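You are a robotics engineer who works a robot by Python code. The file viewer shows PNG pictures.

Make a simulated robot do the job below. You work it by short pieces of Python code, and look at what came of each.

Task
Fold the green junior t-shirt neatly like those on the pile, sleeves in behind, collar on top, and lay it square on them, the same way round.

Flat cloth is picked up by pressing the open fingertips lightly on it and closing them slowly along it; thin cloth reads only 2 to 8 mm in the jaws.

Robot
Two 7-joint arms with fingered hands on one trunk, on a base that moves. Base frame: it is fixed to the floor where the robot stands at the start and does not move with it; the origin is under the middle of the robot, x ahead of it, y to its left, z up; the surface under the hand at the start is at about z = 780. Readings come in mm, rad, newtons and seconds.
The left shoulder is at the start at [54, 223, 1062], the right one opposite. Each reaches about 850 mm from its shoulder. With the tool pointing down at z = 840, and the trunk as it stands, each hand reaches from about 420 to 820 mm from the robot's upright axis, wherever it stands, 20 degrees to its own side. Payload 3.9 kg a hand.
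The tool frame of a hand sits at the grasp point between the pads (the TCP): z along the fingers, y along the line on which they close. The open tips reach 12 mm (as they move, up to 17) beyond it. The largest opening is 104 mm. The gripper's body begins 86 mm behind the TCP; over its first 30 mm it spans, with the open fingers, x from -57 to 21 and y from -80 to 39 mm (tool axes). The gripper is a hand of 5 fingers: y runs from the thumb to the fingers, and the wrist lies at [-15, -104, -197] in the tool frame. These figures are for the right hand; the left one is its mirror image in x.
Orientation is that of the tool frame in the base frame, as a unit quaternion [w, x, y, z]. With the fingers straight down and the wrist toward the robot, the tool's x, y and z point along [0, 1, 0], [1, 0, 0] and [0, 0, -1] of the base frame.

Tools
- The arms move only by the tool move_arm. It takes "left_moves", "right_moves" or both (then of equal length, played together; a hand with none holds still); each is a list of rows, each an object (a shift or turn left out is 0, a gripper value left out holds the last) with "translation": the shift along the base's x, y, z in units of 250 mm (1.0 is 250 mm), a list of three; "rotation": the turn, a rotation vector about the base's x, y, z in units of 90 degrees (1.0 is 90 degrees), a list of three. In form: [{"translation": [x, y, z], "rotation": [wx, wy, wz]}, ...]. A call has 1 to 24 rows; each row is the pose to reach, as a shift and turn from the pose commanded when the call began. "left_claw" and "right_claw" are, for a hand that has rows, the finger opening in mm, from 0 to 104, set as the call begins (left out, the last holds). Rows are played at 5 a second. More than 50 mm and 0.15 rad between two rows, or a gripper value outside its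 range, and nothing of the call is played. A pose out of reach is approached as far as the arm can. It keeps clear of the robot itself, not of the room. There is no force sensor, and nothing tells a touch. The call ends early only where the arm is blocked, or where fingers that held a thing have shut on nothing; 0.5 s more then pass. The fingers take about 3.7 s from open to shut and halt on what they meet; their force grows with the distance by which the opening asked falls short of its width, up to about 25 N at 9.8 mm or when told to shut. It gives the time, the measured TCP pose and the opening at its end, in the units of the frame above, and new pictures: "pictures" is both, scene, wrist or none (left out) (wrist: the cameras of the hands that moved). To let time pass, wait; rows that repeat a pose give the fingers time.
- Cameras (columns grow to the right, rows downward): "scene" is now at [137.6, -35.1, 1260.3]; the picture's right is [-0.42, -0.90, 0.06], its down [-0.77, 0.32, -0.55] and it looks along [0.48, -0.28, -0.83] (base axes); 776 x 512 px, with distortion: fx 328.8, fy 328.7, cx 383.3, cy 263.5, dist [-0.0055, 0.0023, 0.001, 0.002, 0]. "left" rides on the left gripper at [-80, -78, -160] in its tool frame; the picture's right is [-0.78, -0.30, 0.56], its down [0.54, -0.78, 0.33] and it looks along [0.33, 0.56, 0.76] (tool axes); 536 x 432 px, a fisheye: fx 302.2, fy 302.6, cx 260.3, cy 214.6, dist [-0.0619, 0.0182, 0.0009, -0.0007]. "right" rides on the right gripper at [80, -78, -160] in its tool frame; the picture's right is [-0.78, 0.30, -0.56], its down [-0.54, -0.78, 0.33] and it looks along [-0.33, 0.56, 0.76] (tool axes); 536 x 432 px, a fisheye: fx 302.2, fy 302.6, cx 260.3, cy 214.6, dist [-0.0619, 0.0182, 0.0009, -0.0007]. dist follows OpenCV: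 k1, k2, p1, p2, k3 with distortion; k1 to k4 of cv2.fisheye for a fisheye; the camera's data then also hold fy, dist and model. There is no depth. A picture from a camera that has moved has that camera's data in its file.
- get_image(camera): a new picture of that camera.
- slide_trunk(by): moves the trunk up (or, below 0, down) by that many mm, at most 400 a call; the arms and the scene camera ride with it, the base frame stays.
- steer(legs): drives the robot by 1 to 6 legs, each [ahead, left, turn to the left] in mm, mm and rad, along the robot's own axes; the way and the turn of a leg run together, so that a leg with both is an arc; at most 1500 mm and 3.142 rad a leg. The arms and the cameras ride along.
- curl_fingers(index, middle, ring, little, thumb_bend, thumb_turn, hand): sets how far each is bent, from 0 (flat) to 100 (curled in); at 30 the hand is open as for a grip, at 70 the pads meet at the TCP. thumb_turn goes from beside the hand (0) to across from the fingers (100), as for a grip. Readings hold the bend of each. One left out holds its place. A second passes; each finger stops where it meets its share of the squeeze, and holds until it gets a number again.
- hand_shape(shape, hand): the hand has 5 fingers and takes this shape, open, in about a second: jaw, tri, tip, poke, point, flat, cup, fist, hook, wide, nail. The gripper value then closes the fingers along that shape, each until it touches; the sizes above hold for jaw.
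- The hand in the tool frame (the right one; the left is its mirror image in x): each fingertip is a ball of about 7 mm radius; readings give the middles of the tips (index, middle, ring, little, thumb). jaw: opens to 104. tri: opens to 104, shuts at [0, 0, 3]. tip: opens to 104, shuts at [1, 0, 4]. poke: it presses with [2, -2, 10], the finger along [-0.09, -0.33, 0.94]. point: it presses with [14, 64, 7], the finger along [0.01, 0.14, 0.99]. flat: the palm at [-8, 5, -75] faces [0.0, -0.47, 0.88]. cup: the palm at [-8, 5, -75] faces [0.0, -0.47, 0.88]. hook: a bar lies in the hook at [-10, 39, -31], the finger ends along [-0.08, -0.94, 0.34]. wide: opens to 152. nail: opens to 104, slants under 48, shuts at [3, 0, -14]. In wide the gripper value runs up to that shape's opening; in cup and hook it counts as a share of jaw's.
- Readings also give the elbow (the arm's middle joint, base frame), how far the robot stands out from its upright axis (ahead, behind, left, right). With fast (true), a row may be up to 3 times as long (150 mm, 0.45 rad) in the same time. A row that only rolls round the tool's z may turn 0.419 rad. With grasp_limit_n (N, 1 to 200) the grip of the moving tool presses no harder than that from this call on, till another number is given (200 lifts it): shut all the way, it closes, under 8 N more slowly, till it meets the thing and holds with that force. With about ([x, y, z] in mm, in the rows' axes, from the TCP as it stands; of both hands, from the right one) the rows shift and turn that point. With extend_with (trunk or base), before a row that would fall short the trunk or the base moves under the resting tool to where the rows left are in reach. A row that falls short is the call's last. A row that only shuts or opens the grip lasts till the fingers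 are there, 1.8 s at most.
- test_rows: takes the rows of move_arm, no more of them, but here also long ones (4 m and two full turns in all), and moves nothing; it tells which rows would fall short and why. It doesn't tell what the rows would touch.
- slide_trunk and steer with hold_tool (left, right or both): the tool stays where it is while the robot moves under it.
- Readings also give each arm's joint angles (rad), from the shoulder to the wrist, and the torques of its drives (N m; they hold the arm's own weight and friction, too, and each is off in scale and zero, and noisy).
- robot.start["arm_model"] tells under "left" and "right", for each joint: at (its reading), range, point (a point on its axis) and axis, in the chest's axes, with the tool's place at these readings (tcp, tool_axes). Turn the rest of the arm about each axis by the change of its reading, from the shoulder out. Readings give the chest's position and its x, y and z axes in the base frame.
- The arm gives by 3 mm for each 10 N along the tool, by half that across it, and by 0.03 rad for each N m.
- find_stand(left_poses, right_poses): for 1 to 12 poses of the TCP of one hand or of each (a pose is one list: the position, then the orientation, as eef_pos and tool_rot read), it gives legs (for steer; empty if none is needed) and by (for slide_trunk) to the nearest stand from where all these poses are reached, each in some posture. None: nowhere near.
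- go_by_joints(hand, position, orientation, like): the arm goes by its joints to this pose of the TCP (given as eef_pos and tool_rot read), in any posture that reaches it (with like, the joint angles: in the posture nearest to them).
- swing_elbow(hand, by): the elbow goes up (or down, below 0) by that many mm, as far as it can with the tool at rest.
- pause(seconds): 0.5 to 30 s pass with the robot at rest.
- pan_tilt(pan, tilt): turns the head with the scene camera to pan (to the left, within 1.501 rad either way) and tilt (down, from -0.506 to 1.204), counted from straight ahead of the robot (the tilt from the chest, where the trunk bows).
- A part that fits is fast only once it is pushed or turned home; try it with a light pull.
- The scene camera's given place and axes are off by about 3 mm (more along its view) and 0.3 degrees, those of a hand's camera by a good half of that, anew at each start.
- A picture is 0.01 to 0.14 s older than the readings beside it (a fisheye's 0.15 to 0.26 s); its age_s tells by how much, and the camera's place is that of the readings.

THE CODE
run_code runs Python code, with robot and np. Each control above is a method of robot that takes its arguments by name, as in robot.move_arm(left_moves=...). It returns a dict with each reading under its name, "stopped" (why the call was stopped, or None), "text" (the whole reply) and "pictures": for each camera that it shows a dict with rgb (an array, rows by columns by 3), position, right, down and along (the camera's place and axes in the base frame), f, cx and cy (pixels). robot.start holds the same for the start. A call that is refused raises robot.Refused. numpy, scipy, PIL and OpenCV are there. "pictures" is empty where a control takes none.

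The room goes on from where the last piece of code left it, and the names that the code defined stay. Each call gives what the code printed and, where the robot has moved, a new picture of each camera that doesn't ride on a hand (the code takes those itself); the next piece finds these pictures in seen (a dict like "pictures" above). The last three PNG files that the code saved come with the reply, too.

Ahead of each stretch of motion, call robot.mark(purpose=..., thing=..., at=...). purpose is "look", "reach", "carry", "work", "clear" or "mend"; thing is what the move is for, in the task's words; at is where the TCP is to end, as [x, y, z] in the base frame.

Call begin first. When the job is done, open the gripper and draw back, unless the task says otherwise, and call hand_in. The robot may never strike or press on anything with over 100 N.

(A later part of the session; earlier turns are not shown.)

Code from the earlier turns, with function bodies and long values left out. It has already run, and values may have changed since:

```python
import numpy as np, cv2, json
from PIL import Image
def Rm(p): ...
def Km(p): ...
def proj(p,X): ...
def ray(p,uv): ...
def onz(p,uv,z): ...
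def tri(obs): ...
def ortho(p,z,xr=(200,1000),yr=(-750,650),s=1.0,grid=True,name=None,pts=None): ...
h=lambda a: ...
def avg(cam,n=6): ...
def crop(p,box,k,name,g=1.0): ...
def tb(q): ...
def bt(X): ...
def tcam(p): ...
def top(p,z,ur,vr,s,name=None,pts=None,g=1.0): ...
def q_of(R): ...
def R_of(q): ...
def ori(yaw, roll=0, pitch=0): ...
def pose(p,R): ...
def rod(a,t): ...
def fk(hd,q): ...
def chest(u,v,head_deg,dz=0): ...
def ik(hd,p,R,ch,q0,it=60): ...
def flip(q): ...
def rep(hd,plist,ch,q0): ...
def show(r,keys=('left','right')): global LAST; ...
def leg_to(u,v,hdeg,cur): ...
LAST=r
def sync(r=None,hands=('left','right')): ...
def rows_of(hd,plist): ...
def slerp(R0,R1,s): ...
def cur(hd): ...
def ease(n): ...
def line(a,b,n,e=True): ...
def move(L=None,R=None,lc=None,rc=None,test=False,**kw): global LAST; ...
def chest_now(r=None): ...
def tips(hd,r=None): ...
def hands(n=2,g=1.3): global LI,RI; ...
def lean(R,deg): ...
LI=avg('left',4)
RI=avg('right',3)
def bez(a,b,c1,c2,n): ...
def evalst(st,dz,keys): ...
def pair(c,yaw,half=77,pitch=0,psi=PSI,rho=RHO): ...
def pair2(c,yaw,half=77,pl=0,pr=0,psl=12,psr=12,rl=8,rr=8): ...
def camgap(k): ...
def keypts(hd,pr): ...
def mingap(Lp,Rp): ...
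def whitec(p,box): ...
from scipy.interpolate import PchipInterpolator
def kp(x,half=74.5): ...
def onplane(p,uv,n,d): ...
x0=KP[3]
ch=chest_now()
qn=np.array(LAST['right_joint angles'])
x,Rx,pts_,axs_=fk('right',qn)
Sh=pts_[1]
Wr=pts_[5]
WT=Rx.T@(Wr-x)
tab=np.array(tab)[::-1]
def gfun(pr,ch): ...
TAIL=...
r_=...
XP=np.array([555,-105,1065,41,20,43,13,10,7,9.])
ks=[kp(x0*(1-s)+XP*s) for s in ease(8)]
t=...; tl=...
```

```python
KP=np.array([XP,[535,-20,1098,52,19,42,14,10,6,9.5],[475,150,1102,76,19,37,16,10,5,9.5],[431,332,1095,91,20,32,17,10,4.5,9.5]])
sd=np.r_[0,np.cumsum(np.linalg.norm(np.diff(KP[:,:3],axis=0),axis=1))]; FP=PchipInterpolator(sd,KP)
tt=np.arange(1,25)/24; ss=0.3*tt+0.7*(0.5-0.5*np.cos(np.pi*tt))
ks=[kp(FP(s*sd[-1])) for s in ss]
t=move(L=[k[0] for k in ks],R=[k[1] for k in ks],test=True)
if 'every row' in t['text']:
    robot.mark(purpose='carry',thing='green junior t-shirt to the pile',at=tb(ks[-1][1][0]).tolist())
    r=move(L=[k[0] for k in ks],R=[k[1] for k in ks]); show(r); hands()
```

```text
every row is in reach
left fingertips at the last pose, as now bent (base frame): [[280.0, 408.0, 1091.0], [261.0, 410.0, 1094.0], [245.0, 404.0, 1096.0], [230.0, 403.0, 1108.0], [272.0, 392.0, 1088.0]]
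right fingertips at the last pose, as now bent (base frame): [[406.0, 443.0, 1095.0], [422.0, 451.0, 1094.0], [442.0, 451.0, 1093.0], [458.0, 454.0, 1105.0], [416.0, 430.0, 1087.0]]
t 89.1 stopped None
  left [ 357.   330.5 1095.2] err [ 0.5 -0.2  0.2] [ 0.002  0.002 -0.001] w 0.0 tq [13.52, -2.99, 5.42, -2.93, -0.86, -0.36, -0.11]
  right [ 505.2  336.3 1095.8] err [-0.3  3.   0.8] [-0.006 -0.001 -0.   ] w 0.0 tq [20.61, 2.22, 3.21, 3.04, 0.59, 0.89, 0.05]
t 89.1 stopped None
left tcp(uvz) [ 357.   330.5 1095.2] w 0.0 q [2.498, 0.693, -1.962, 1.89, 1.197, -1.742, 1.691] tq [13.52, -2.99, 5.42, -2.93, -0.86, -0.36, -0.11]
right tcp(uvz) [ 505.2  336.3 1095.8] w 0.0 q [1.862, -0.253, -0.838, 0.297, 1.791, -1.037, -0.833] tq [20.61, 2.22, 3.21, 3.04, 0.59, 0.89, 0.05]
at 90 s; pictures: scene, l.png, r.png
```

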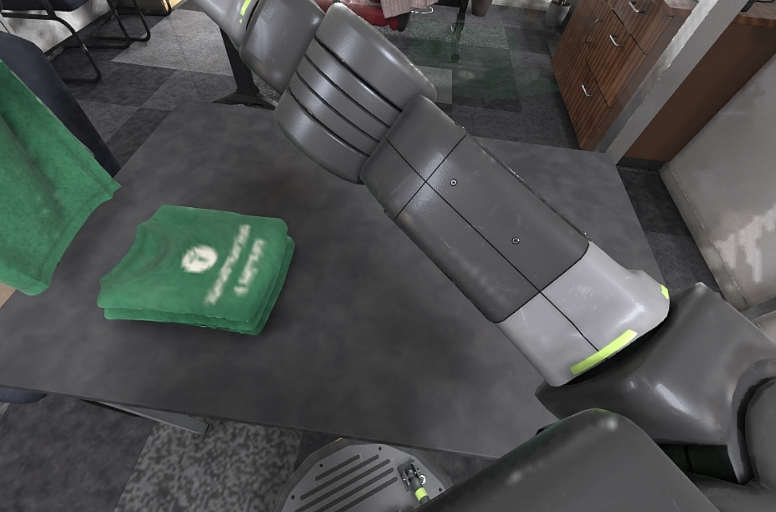

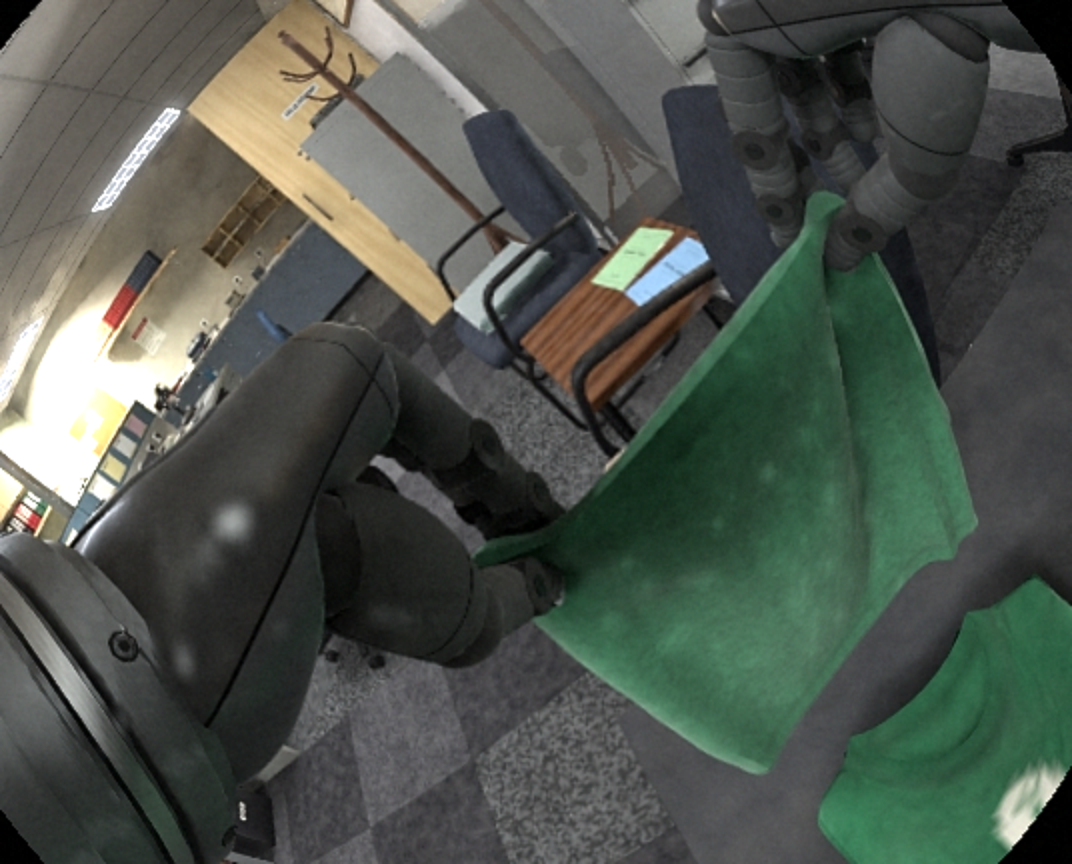

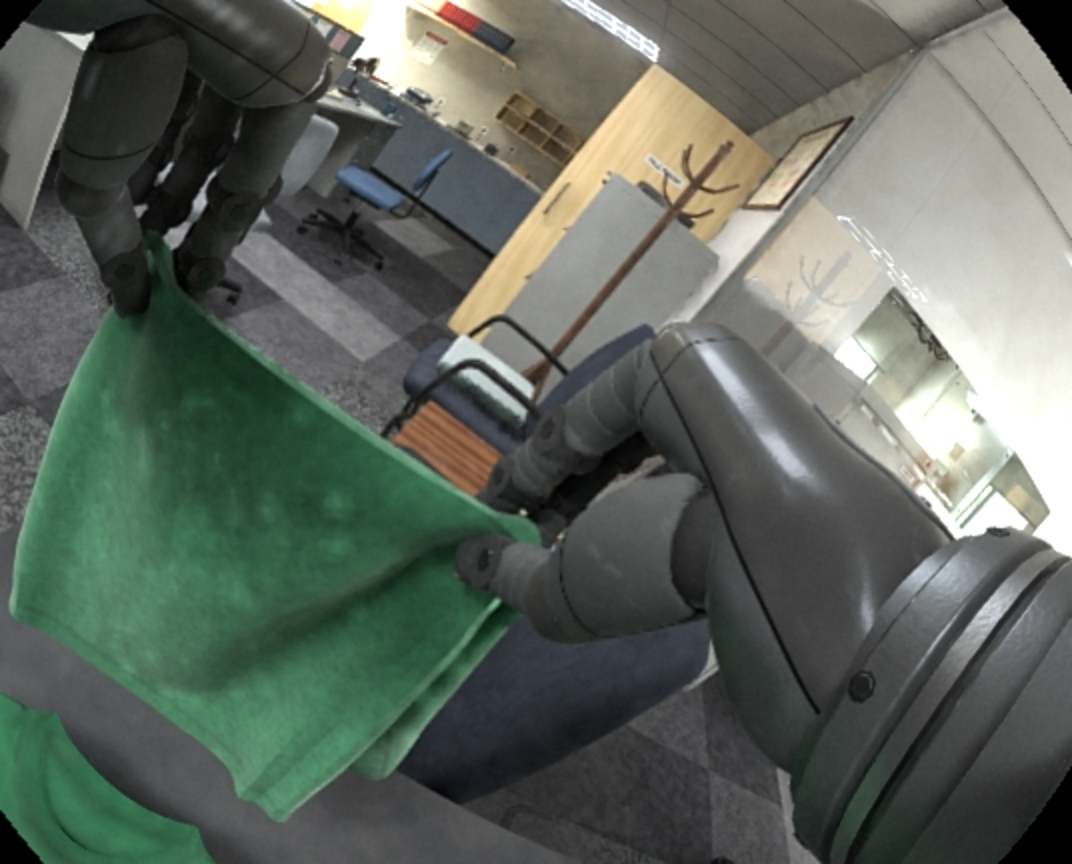

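```python
S5=avg('scene',4)
for n,obs in dict(hemL=[(S5,(33,296)),(LI,h((764,772))),(RI,h((13,616)))],hemR=[(S5,(120,186)),(LI,h((976,524))),(RI,h((280,820)))],
   pileFar=[(S5,(163,205)),(LI,h((1036,578)))],tipF=[(S5,(137,224)),(LI,h((968,613))),(RI,h((198,828)))],tipN=[(S5,(100,282)),(LI,h((850,738))),(RI,h((56,712)))]).items():
    X,e=tri(obs);print(n,bt(X).round(1),e)
print(LAST['chest position'],LAST['robot x, y, heading'])
A=top(S5,832,(290,580),(0,330),2,g=1.2);B=top(LI,832,(290,580),(0,330),2,g=1.2);Image.fromarray(np.hstack([A,B])).save('b.png')
```

```text
hemL [324.4 297.6 869.2] [9.8, 5.9, 4.5]
hemR [517.5 305.9 874.7] [0.9, 1.1, 0.6]
pileFar [526.9 259.7 832.5] [2.9, 2.9]
tipF [483.9 286.3 825.3] [1.9, 2.2, 1.3]
tipN [374.2 286.6 819.1] [1.1, 2.1, 1.2]
[93.2, -154.0, 1072.6] [87.9, -164.7, 0.791]
at 90 s; pictures: b.png
```

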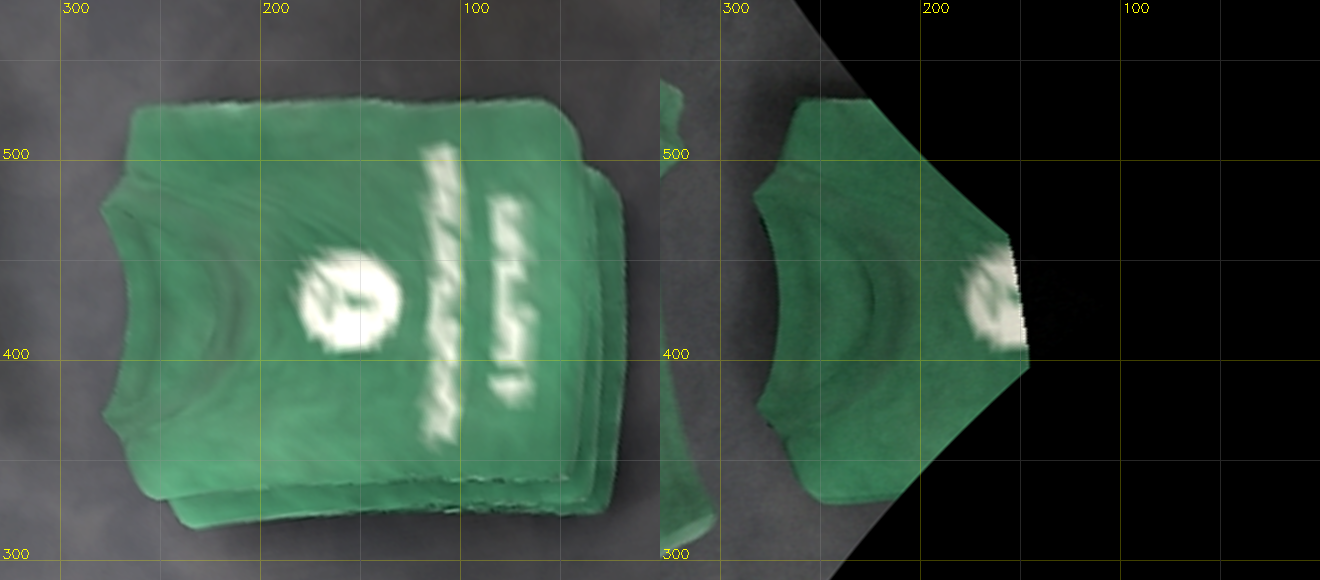

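```python
robot.mark(purpose='carry',thing='green junior t-shirt: lay it on the pile',at=tb((509,60,858)).tolist())
KP=np.array([[431,332,1095,91,20,32,17,10,4.5,9.5],[434,329,1068,91,20,32,17,10,4.5,9.5],[435,310,1044,91,20,32,17,10,4.5,9.5],[435,250,999,91,20,31,17,10,4.5,9.5],[435,170,939,91,20,29,17,10,4.5,9.5],[435,90,879,91,20,27,17,10,4.5,9.5],[435,60,860,91,20,27,17,10,4.5,9.5]])
sd=np.r_[0,np.cumsum(np.linalg.norm(np.diff(KP[:,:3],axis=0),axis=1))]; FP=PchipInterpolator(sd,KP)
ks=[kp(FP(s*sd[4])) for s in ease(18)]
tl=ks+[kp(KP[5]),kp(KP[6])]
t=move(L=[k[0] for k in tl],R=[k[1] for k in tl],test=True)
if 'every row' in t['text']:
    r=move(L=[k[0] for k in ks],R=[k[1] for k in ks]); show(r); hands()
```

```text
every row is in reach
left fingertips at the last pose, as now bent (base frame): [[345.0, 144.0, 856.0], [330.0, 147.0, 858.0], [310.0, 141.0, 860.0], [295.0, 139.0, 873.0], [335.0, 128.0, 853.0]]
right fingertips at the last pose, as now bent (base frame): [[471.0, 178.0, 859.0], [488.0, 185.0, 858.0], [508.0, 187.0, 858.0], [523.0, 191.0, 870.0], [480.0, 165.0, 853.0]]
t 94.4 stopped None
  left [360.7 168.7 939.5] err [ 0.2 -0.   0.5] [ 0.005  0.004 -0.001] w 0.0 tq [14.43, 1.39, 3.91, -1.69, -0.52, -0.77, -0.13]
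  right [508.9 171.9 939.3] err [-0.6  0.6  0.3] [-0.001 -0.    -0.001] w 0.0 tq [18.43, 0.98, 8.82, 1.59, 0.34, 1.0, 0.03]
t 94.4 stopped None
left tcp(uvz) [360.7 168.7 939.5] w 0.0 q [2.365, 0.244, -2.072, 2.154, 1.346, -1.773, 2.45] tq [14.43, 1.39, 3.91, -1.69, -0.52, -0.77, -0.13]
right tcp(uvz) [508.9 171.9 939.3] w 0.0 q [1.497, 0.489, -1.218, 1.466, 1.84, -0.735, -0.473] tq [18.43, 0.98, 8.82, 1.59, 0.34, 1.0, 0.03]
at 94 s; pictures: scene, l.png, r.png
```

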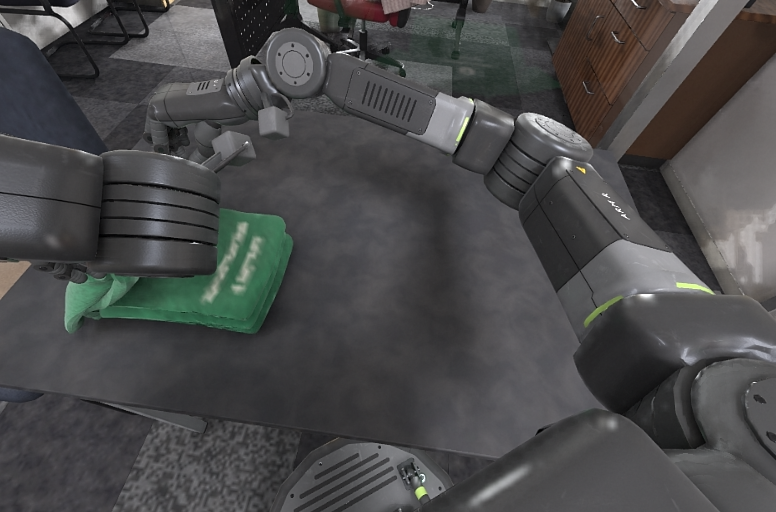

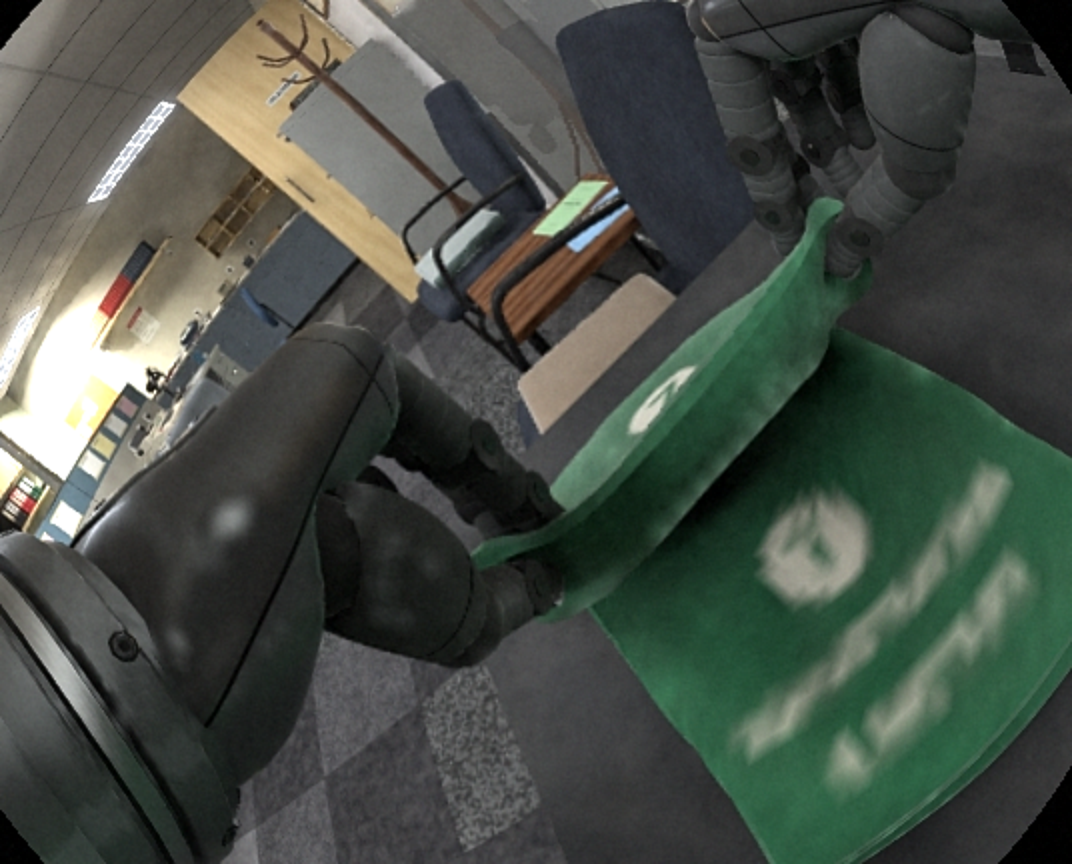

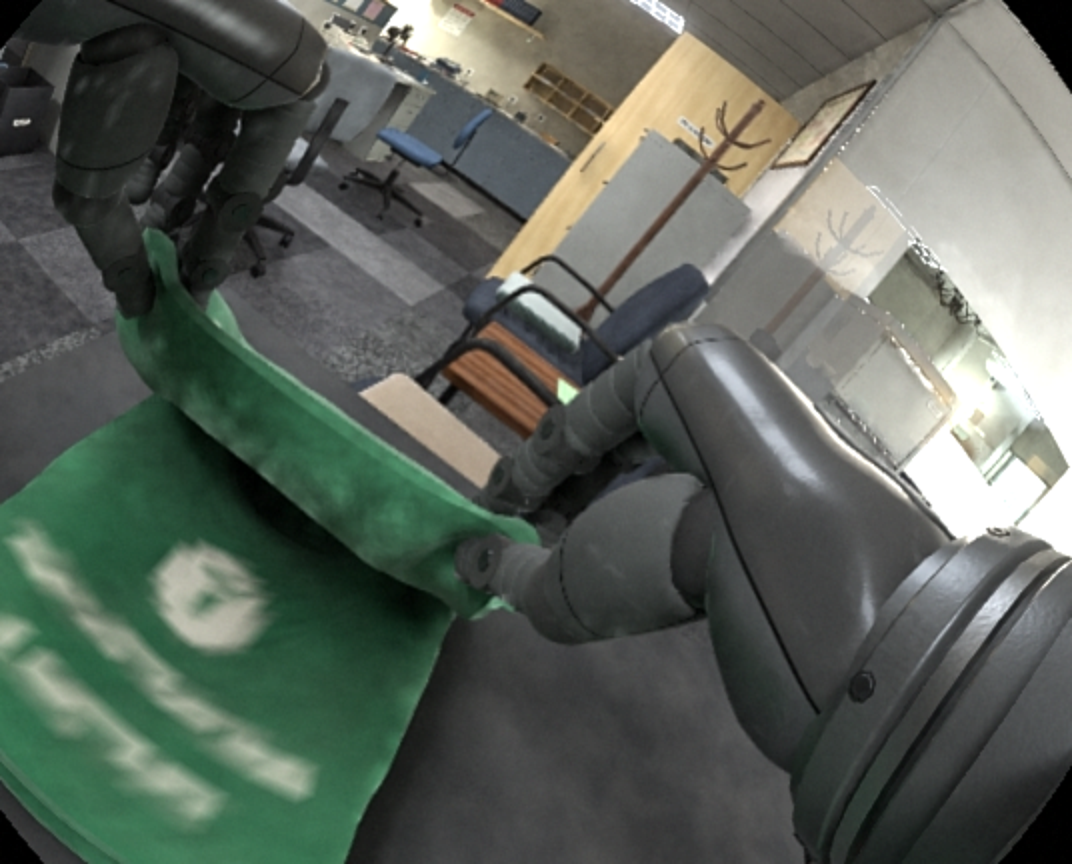

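```python
xa=KP[4]; xb=np.array([435,64,863,91,20,27,17,10,4.5,9.5])
ks=[kp(xa*(1-s)+xb*s) for s in ease(10)]
t=move(L=[k[0] for k in ks],R=[k[1] for k in ks],test=True)
if 'every row' in t['text']:
    r=move(L=[k[0] for k in ks],R=[k[1] for k in ks]); show(r); hands()
    SI=avg('scene',4); top(SI,845,(280,590),(-20,350),3,'b.png',g=1.3)
```

```text
every row is in reach
left fingertips at the last pose, as now bent (base frame): [[344.0, 148.0, 859.0], [329.0, 151.0, 861.0], [309.0, 145.0, 863.0], [294.0, 143.0, 876.0], [334.0, 131.0, 856.0]]
right fingertips at the last pose, as now bent (base frame): [[470.0, 182.0, 862.0], [487.0, 189.0, 861.0], [507.0, 190.0, 861.0], [522.0, 195.0, 873.0], [479.0, 169.0, 856.0]]
t 96.9 stopped None
  left [360.5  62.2 864.7] err [ 0.  -0.5  1.7] [0.002 0.002 0.001] w 0.0 tq [12.03, 1.36, 4.07, 0.04, 0.05, 0.03, -0.15]
  right [509.3  65.4 864.6] err [-0.2  0.1  1.6] [ 0.004 -0.003 -0.003] w 0.0 tq [14.22, 2.35, 7.4, 0.91, 0.14, 0.29, -0.04]
t 96.9 stopped None
left tcp(uvz) [360.5  62.2 864.7] w 0.0 q [2.066, -0.07, -1.965, 2.059, 1.358, -1.974, 2.747] tq [12.03, 1.36, 4.07, 0.04, 0.05, 0.03, -0.15]
right tcp(uvz) [509.3  65.4 864.6] w 0.0 q [1.295, 0.787, -1.203, 1.733, 1.878, -0.679, -0.595] tq [14.22, 2.35, 7.4, 0.91, 0.14, 0.29, -0.04]
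at 97 s; pictures: scene, l.png, r.png, b.png
```

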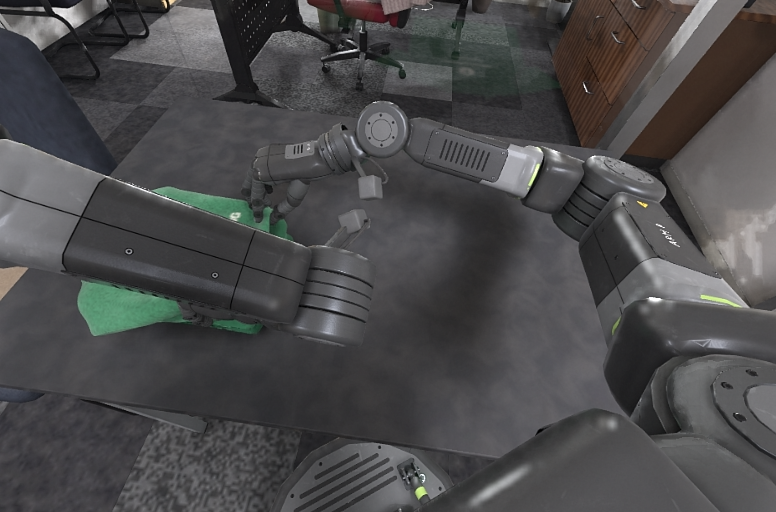

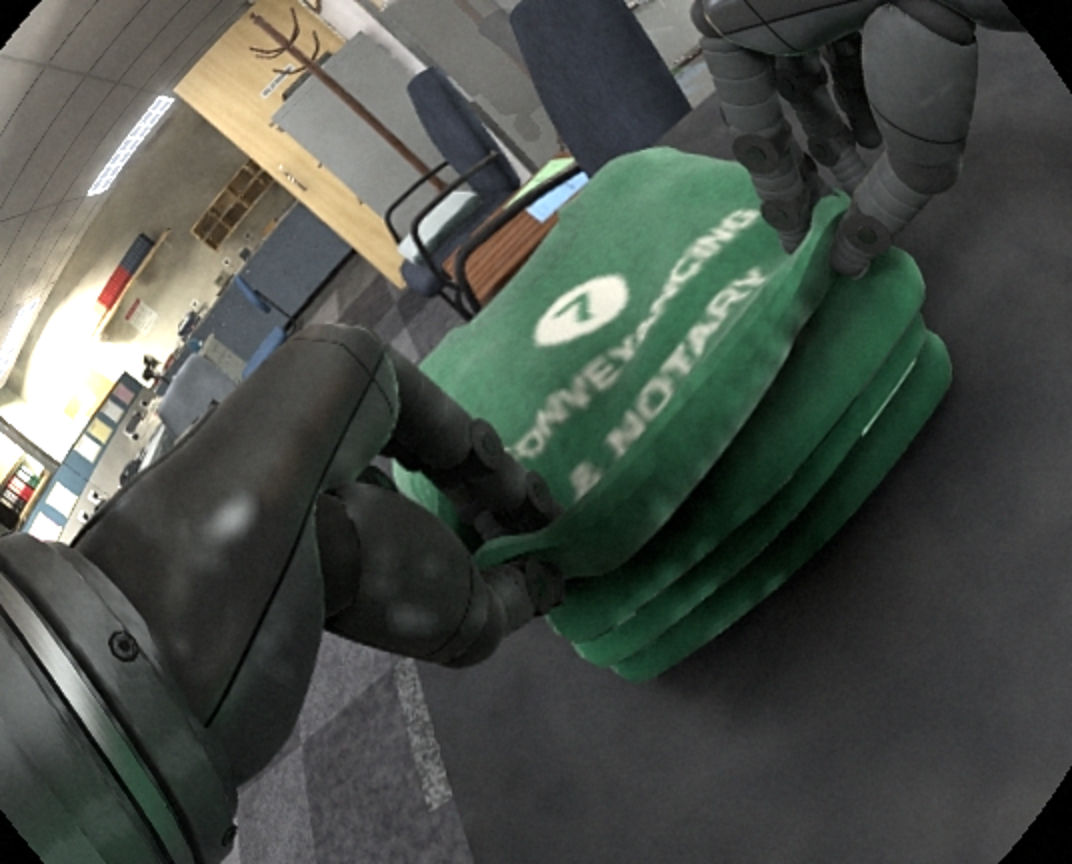

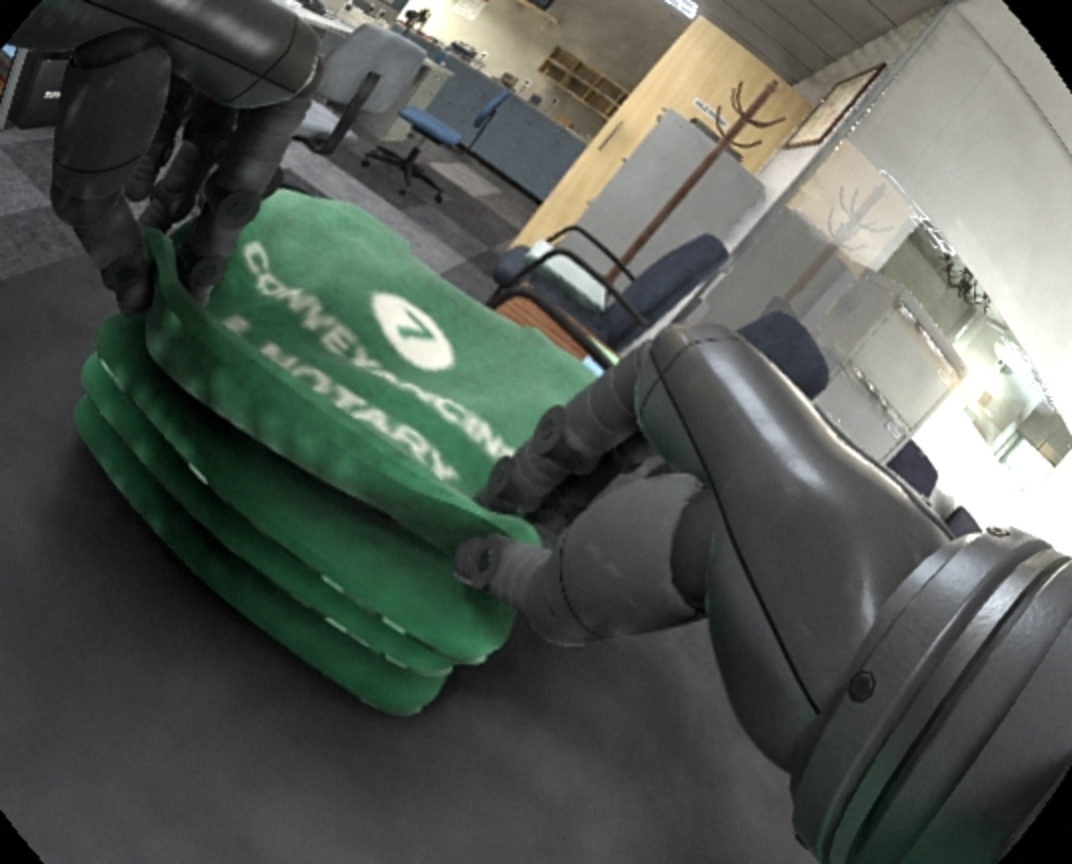

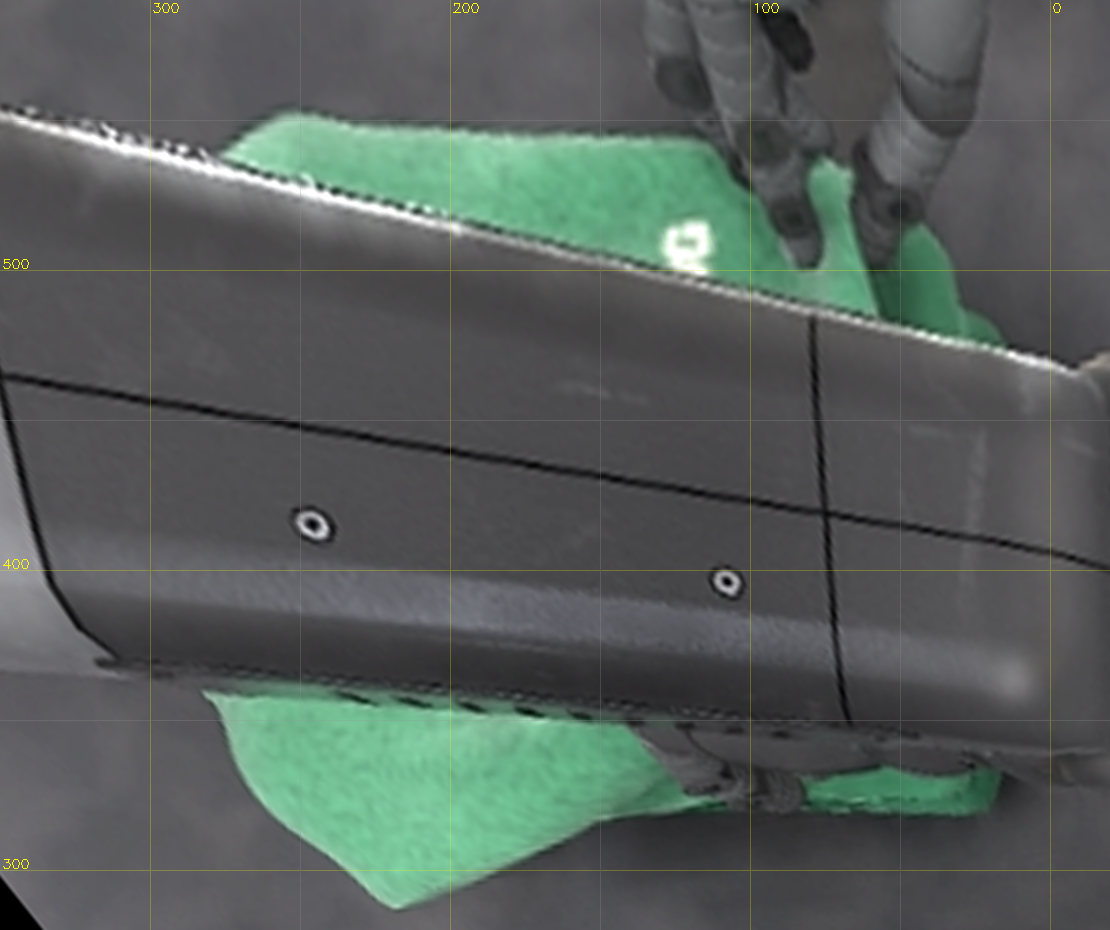

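```python
SI=avg('scene',8);LI=avg('left',6);RI=avg('right',6)
crop(SI,(60,260,280,350),6,'c.png',1.3)
crop(LI,(180,60,400,290),5,'l.png',1.5)
crop(RI,(60,80,320,290),5,'r.png',1.5)
for n,obs in dict(logo=[(LI,h((581,310))),(RI,h((412,330)))],amp=[(LI,h((585,482))),(RI,h((236,324)))],G=[(LI,h((738,222))),(SI,(236,216))]).items():
    X,e=tri(obs);print(n,bt(X).round(1),e)
for z in (800,820,840,860): print(z,bt(onz(SI,[(95,335),(79,300),(170,320)],z)).round().tolist())
```

```text
logo [431.4 160.7 858.1] [0.2, 0.2]
amp [383.5  84.8 850. ] [1.8, 1.8]
G [496.1 108.2 863.2] [2.3, 2.3]
800 [[300.0, 255.0, 800.0], [347.0, 309.0, 800.0], [336.0, 166.0, 800.0]]
820 [[295.0, 238.0, 820.0], [339.0, 290.0, 820.0], [330.0, 153.0, 820.0]]
840 [[289.0, 221.0, 840.0], [332.0, 271.0, 840.0], [323.0, 140.0, 840.0]]
860 [[284.0, 204.0, 860.0], [325.0, 251.0, 860.0], [316.0, 126.0, 860.0]]
at 97 s; pictures: c.png, l.png, r.png
```

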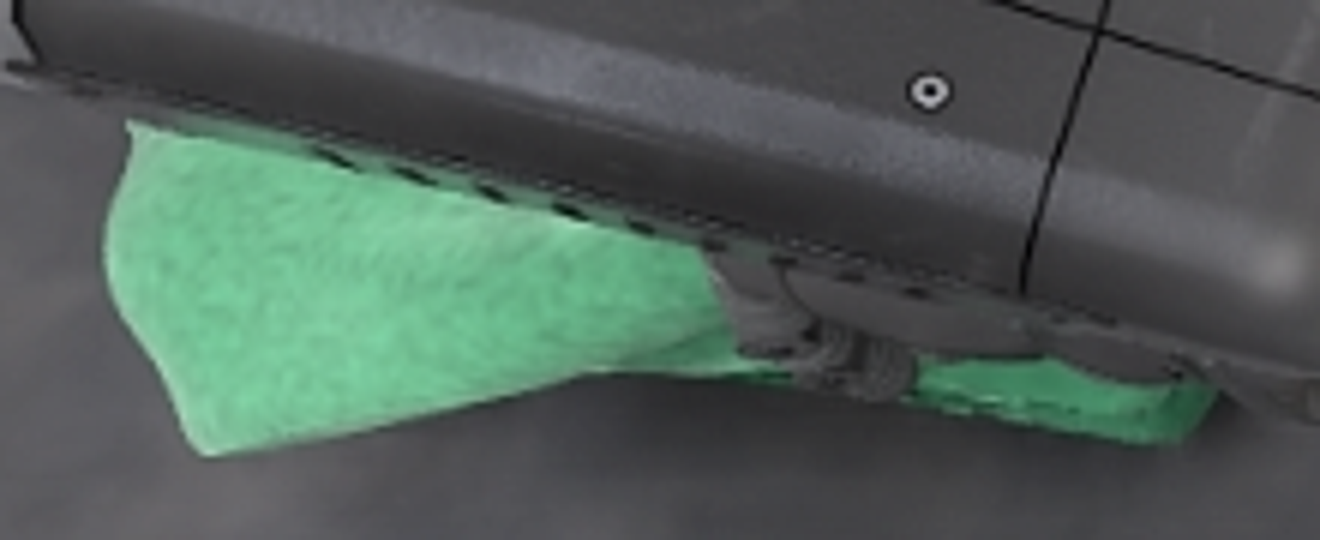

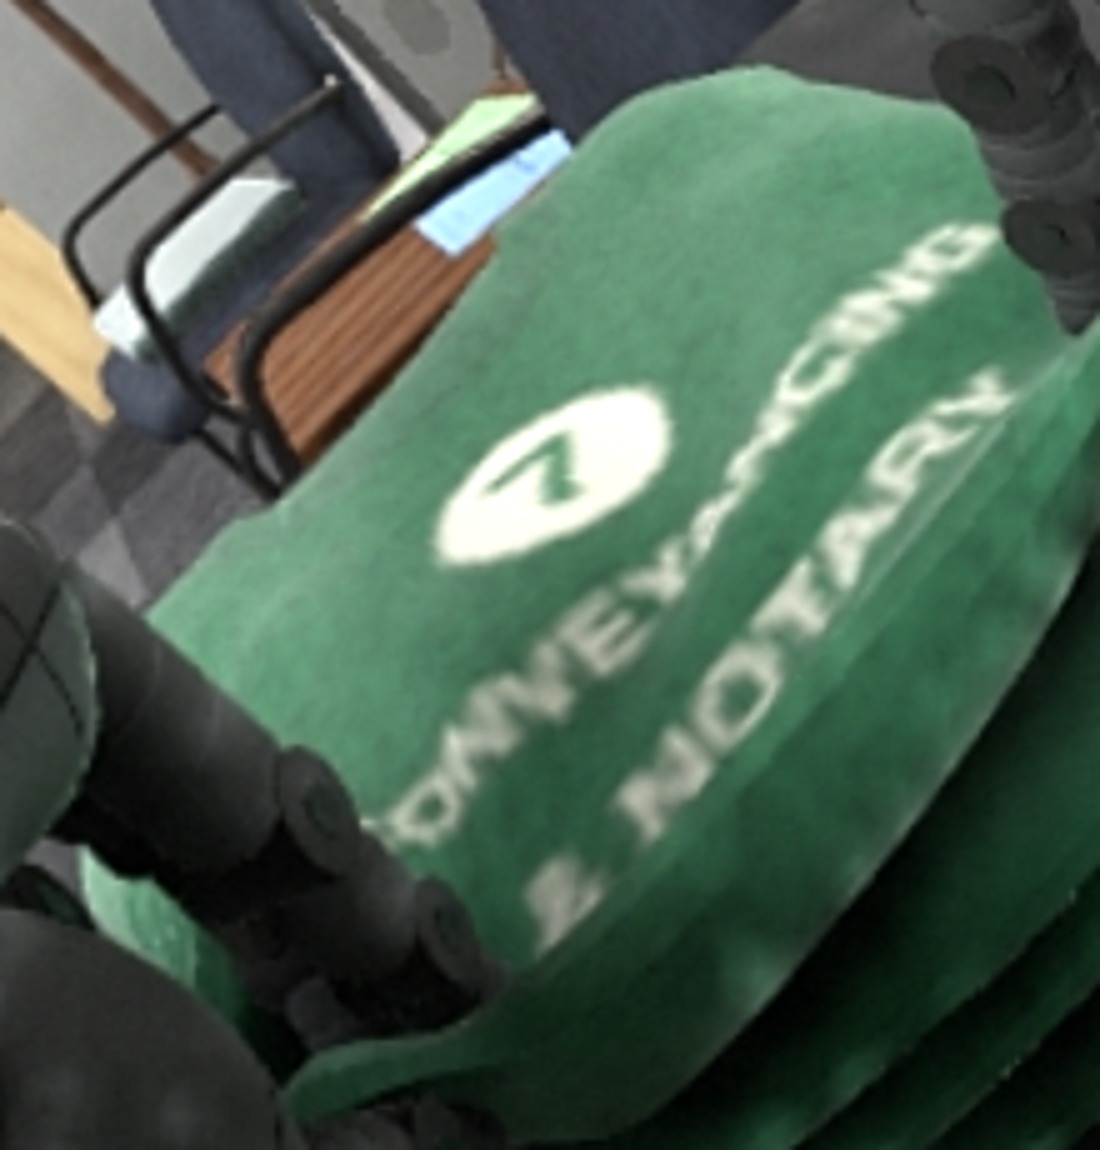

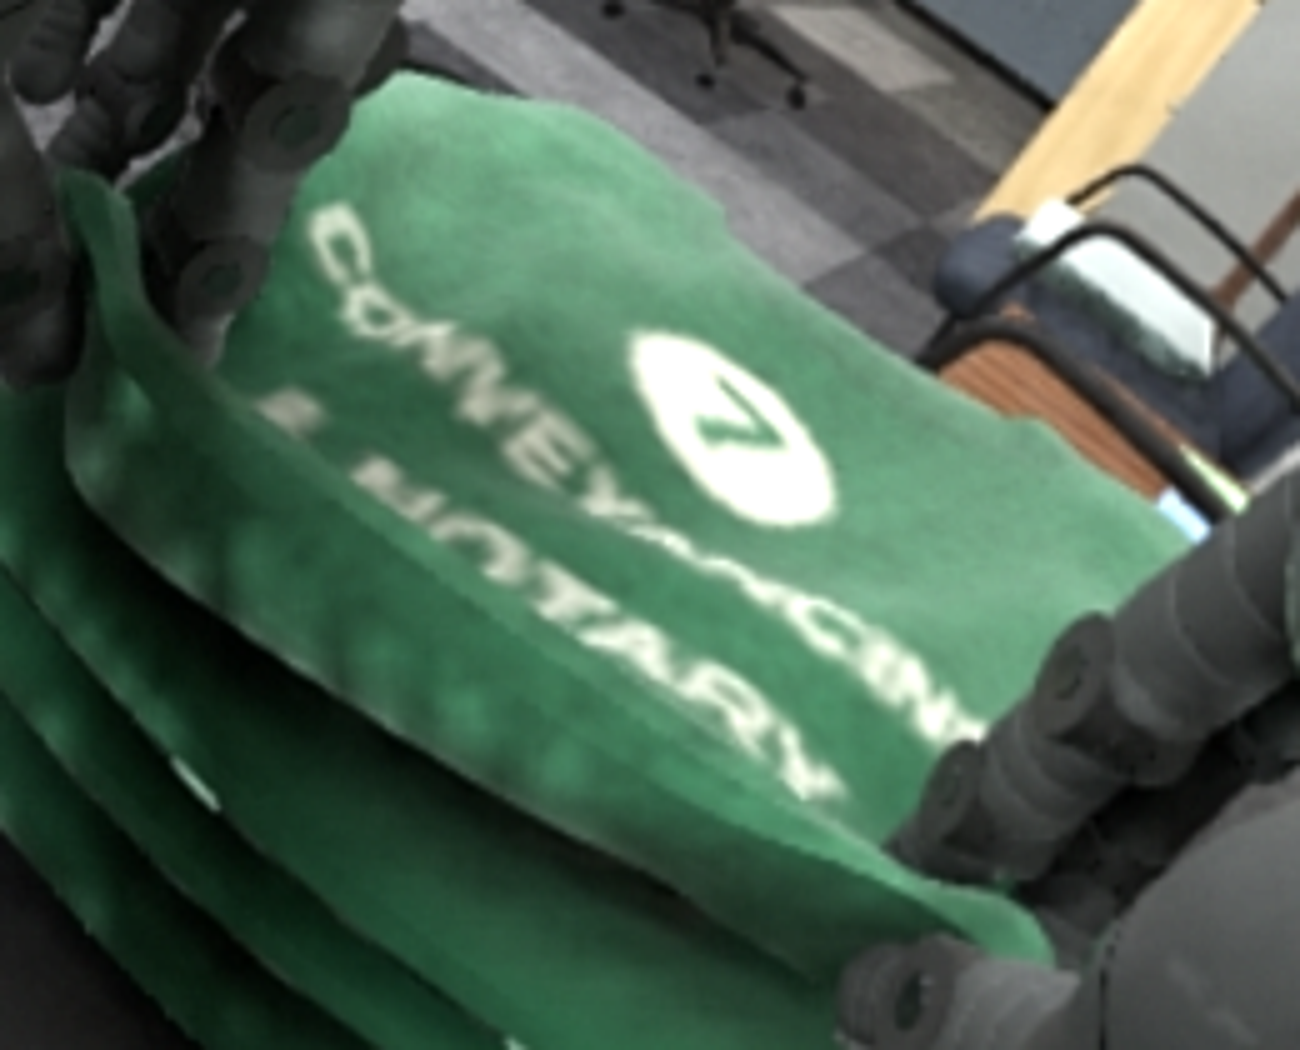

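```python
X,e=tri([(SI,(95,335)),(RI,(140,94))]);print('corner',bt(X).round(),e)
def X_(v,z,pl=20,pr=27,psl=17,half=74.5,u=435): return kp(np.array([u,v,z,91,pl,pr,psl,10,4.5,9.5]),half)
k1=[X_(61,864,19,27,18),X_(59,864,18,27,19)]
k2=[X_(57,865,18,27,19),X_(54,866,17,27,20),X_(51,868,16,27,21),X_(48,871,15,27,22),X_(45,876,14,26,23),X_(43,884,13,25,24),X_(42,896,12,24,26,76),X_(42,912,10,22,29,80),X_(44,930,8,20,33,86)]
t=move(L=[k[0] for k in k1+k2],R=[k[1] for k in k1+k2],test=True)
if 'every row' in t['text']:
    r=move(L=[k[0] for k in k1],R=[k[1] for k in k1])
    robot.mark(purpose='clear',thing='green junior t-shirt',at=tb(k2[-1][1][0]).tolist())
    r=move(L=[k[0] for k in k2],R=[k[1] for k in k2],lc=46,rc=46); show(r); hands()
```

```text
corner [293. 225. 844.] [6.5, 6.5]
every row is in reach
left fingertips at the last pose, as now bent (base frame): [[339.0, 122.0, 926.0], [324.0, 130.0, 926.0], [304.0, 130.0, 929.0], [290.0, 135.0, 942.0], [324.0, 109.0, 926.0]]
right fingertips at the last pose, as now bent (base frame): [[486.0, 166.0, 929.0], [503.0, 172.0, 927.0], [522.0, 173.0, 927.0], [537.0, 179.0, 939.0], [495.0, 152.0, 924.0]]
t 98.1 stopped None
  left [361.   57.3 865.7] err [ 0.5 -0.4  1.7] [ 0.003 -0.003  0.006] w 0.0 tq [12.33, 1.4, 4.42, 0.1, -0.13, -0.13, -0.11]
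  right [508.5  61.  865.1] err [-0.9  0.7  1.1] [ 0.003 -0.002 -0.   ] w 0.0 tq [14.05, 3.08, 7.46, 1.24, 0.19, 0.5, -0.02]
t 101.1 stopped None
  left [348.9  43.4 929.7] err [-0.1  0.9 -0.3] [-0.001 -0.     0.004] w 46.2 tq [12.75, 2.32, 4.53, -1.49, -0.57, -0.61, -0.1]
  right [520.5  46.  930.4] err [-0.5  0.5  0.4] [-0.    -0.001 -0.003] w 45.9 tq [15.89, 1.82, 8.61, 0.69, 0.4, 0.9, 0.08]
t 101.1 stopped None
left tcp(uvz) [348.9  43.4 929.7] w 46.2 q [2.243, 0.159, -1.775, 2.225, 1.424, -1.763, 2.436] tq [12.75, 2.32, 4.53, -1.49, -0.57, -0.61, -0.1]
right tcp(uvz) [520.5  46.  930.4] w 45.9 q [1.491, 0.798, -1.196, 1.721, 1.89, -0.901, -0.421] tq [15.89, 1.82, 8.61, 0.69, 0.4, 0.9, 0.08]
at 101 s; pictures: scene, l.png, r.png
```

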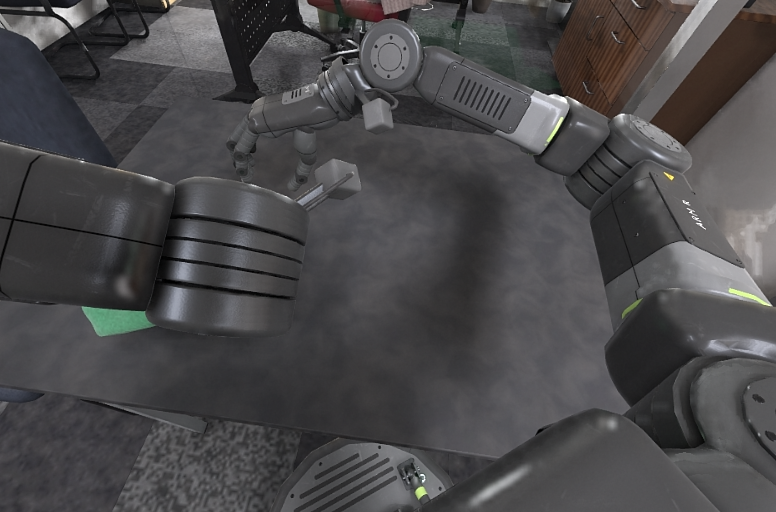

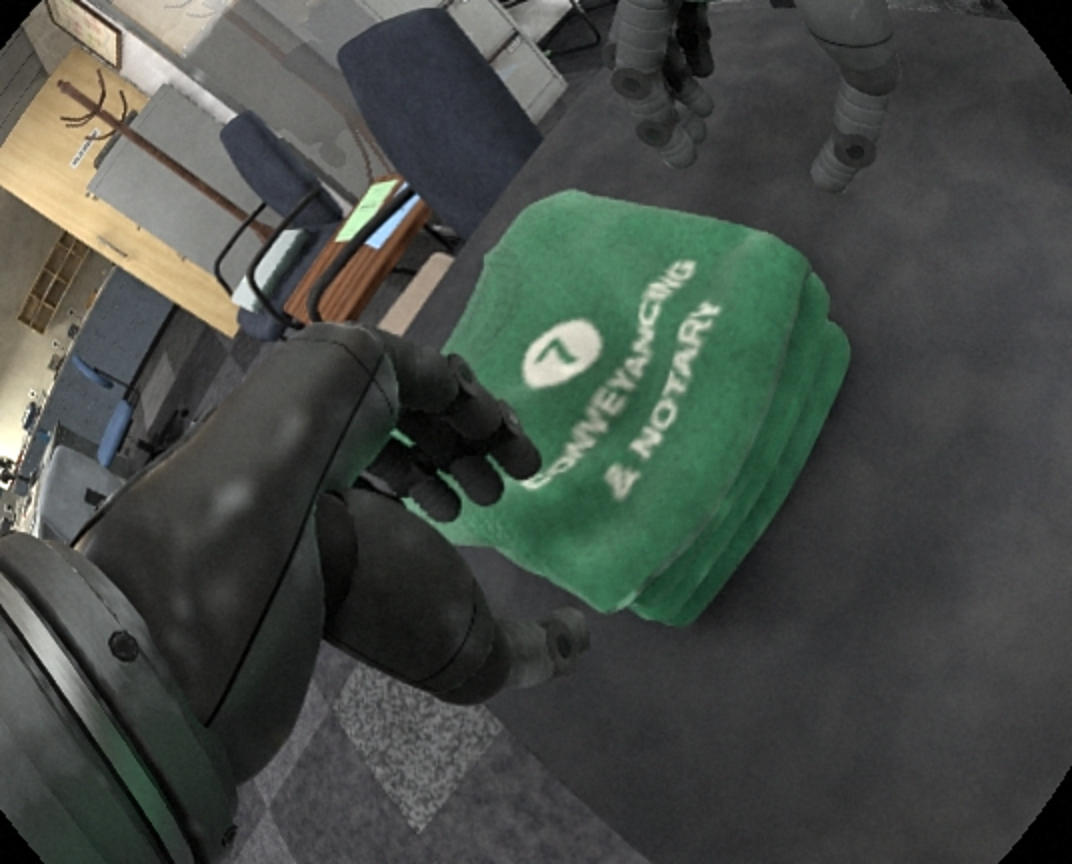

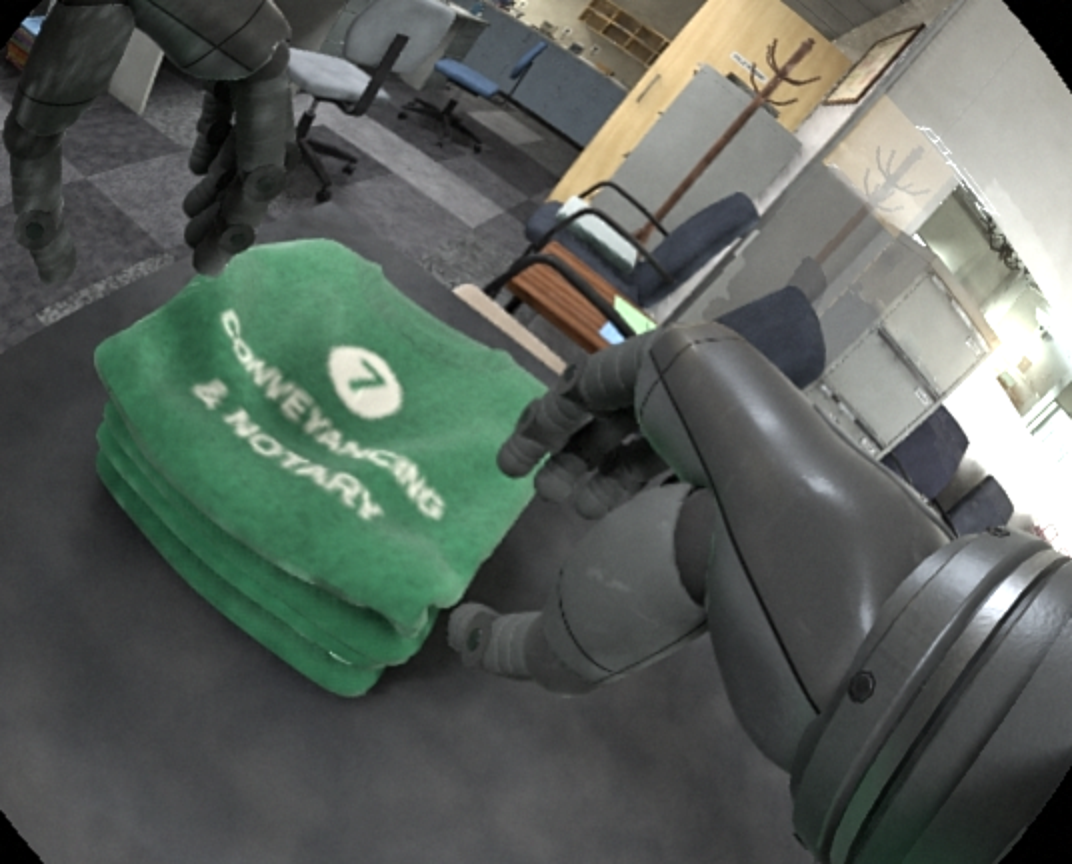

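```python
a=((300,385,935),ori(-40)); b=((560,-90,985),ori(85,8))
Lp=bez(cur('left'),a,(335,90,975),(300,300,985),20); Rp=bez(cur('right'),b,(530,30,960),(550,-40,985),20)
Lp=[(p,slerp(cur('left')[1],a[1],s)) for (p,_),s in zip(Lp,ease(20))]
print(mingap(Lp,Rp))
t=move(L=Lp,R=Rp,test=True)
if 'every row' in t['text']:
    robot.mark(purpose='clear',thing='green junior t-shirt',at=tb(a[0]).tolist())
    r=move(L=Lp,R=Rp); show(r); hands()
    SI=avg('scene',6); top(SI,850,(260,590),(-20,350),3,'b.png',g=1.3)
```

```text
[128, 137, 147, 156, 163, 174, 189, 208, 231, 258, 286, 316, 345, 373, 399, 422, 442, 458, 472, 482]
every row is in reach
left fingertips at the last pose, as now bent (base frame): [[230.0, 424.0, 931.0], [237.0, 439.0, 931.0], [246.0, 454.0, 934.0], [254.0, 467.0, 947.0], [178.0, 457.0, 932.0]]
right fingertips at the last pose, as now bent (base frame): [[555.0, 67.0, 982.0], [571.0, 70.0, 980.0], [588.0, 73.0, 980.0], [605.0, 76.0, 991.0], [569.0, 8.0, 982.0]]
t 106.2 stopped None
  left [300.2 385.4 935. ] err [0.2 0.4 0. ] [-0.005 -0.004  0.002] w 46.2 tq [14.5, -2.74, 6.88, -0.13, 0.63, 0.4, -0.07]
  right [559.7 -88.9 984.7] err [-0.3  1.1 -0.3] [0.002 0.001 0.001] w 45.9 tq [13.51, 0.54, 8.0, -0.44, 0.15, 0.84, 0.06]
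t 106.2 stopped None
left tcp(uvz) [300.2 385.4 935. ] w 46.2 q [1.97, 1.126, -1.705, 1.419, 2.21, -1.314, -1.019] tq [14.5, -2.74, 6.88, -0.13, 0.63, 0.4, -0.07]
right tcp(uvz) [559.7 -88.9 984.7] w 45.9 q [1.761, 1.042, -1.251, 1.801, 1.874, -1.278, -0.08] tq [13.51, 0.54, 8.0, -0.44, 0.15, 0.84, 0.06]
at 106 s; pictures: scene, l.png, r.png, b.png
```

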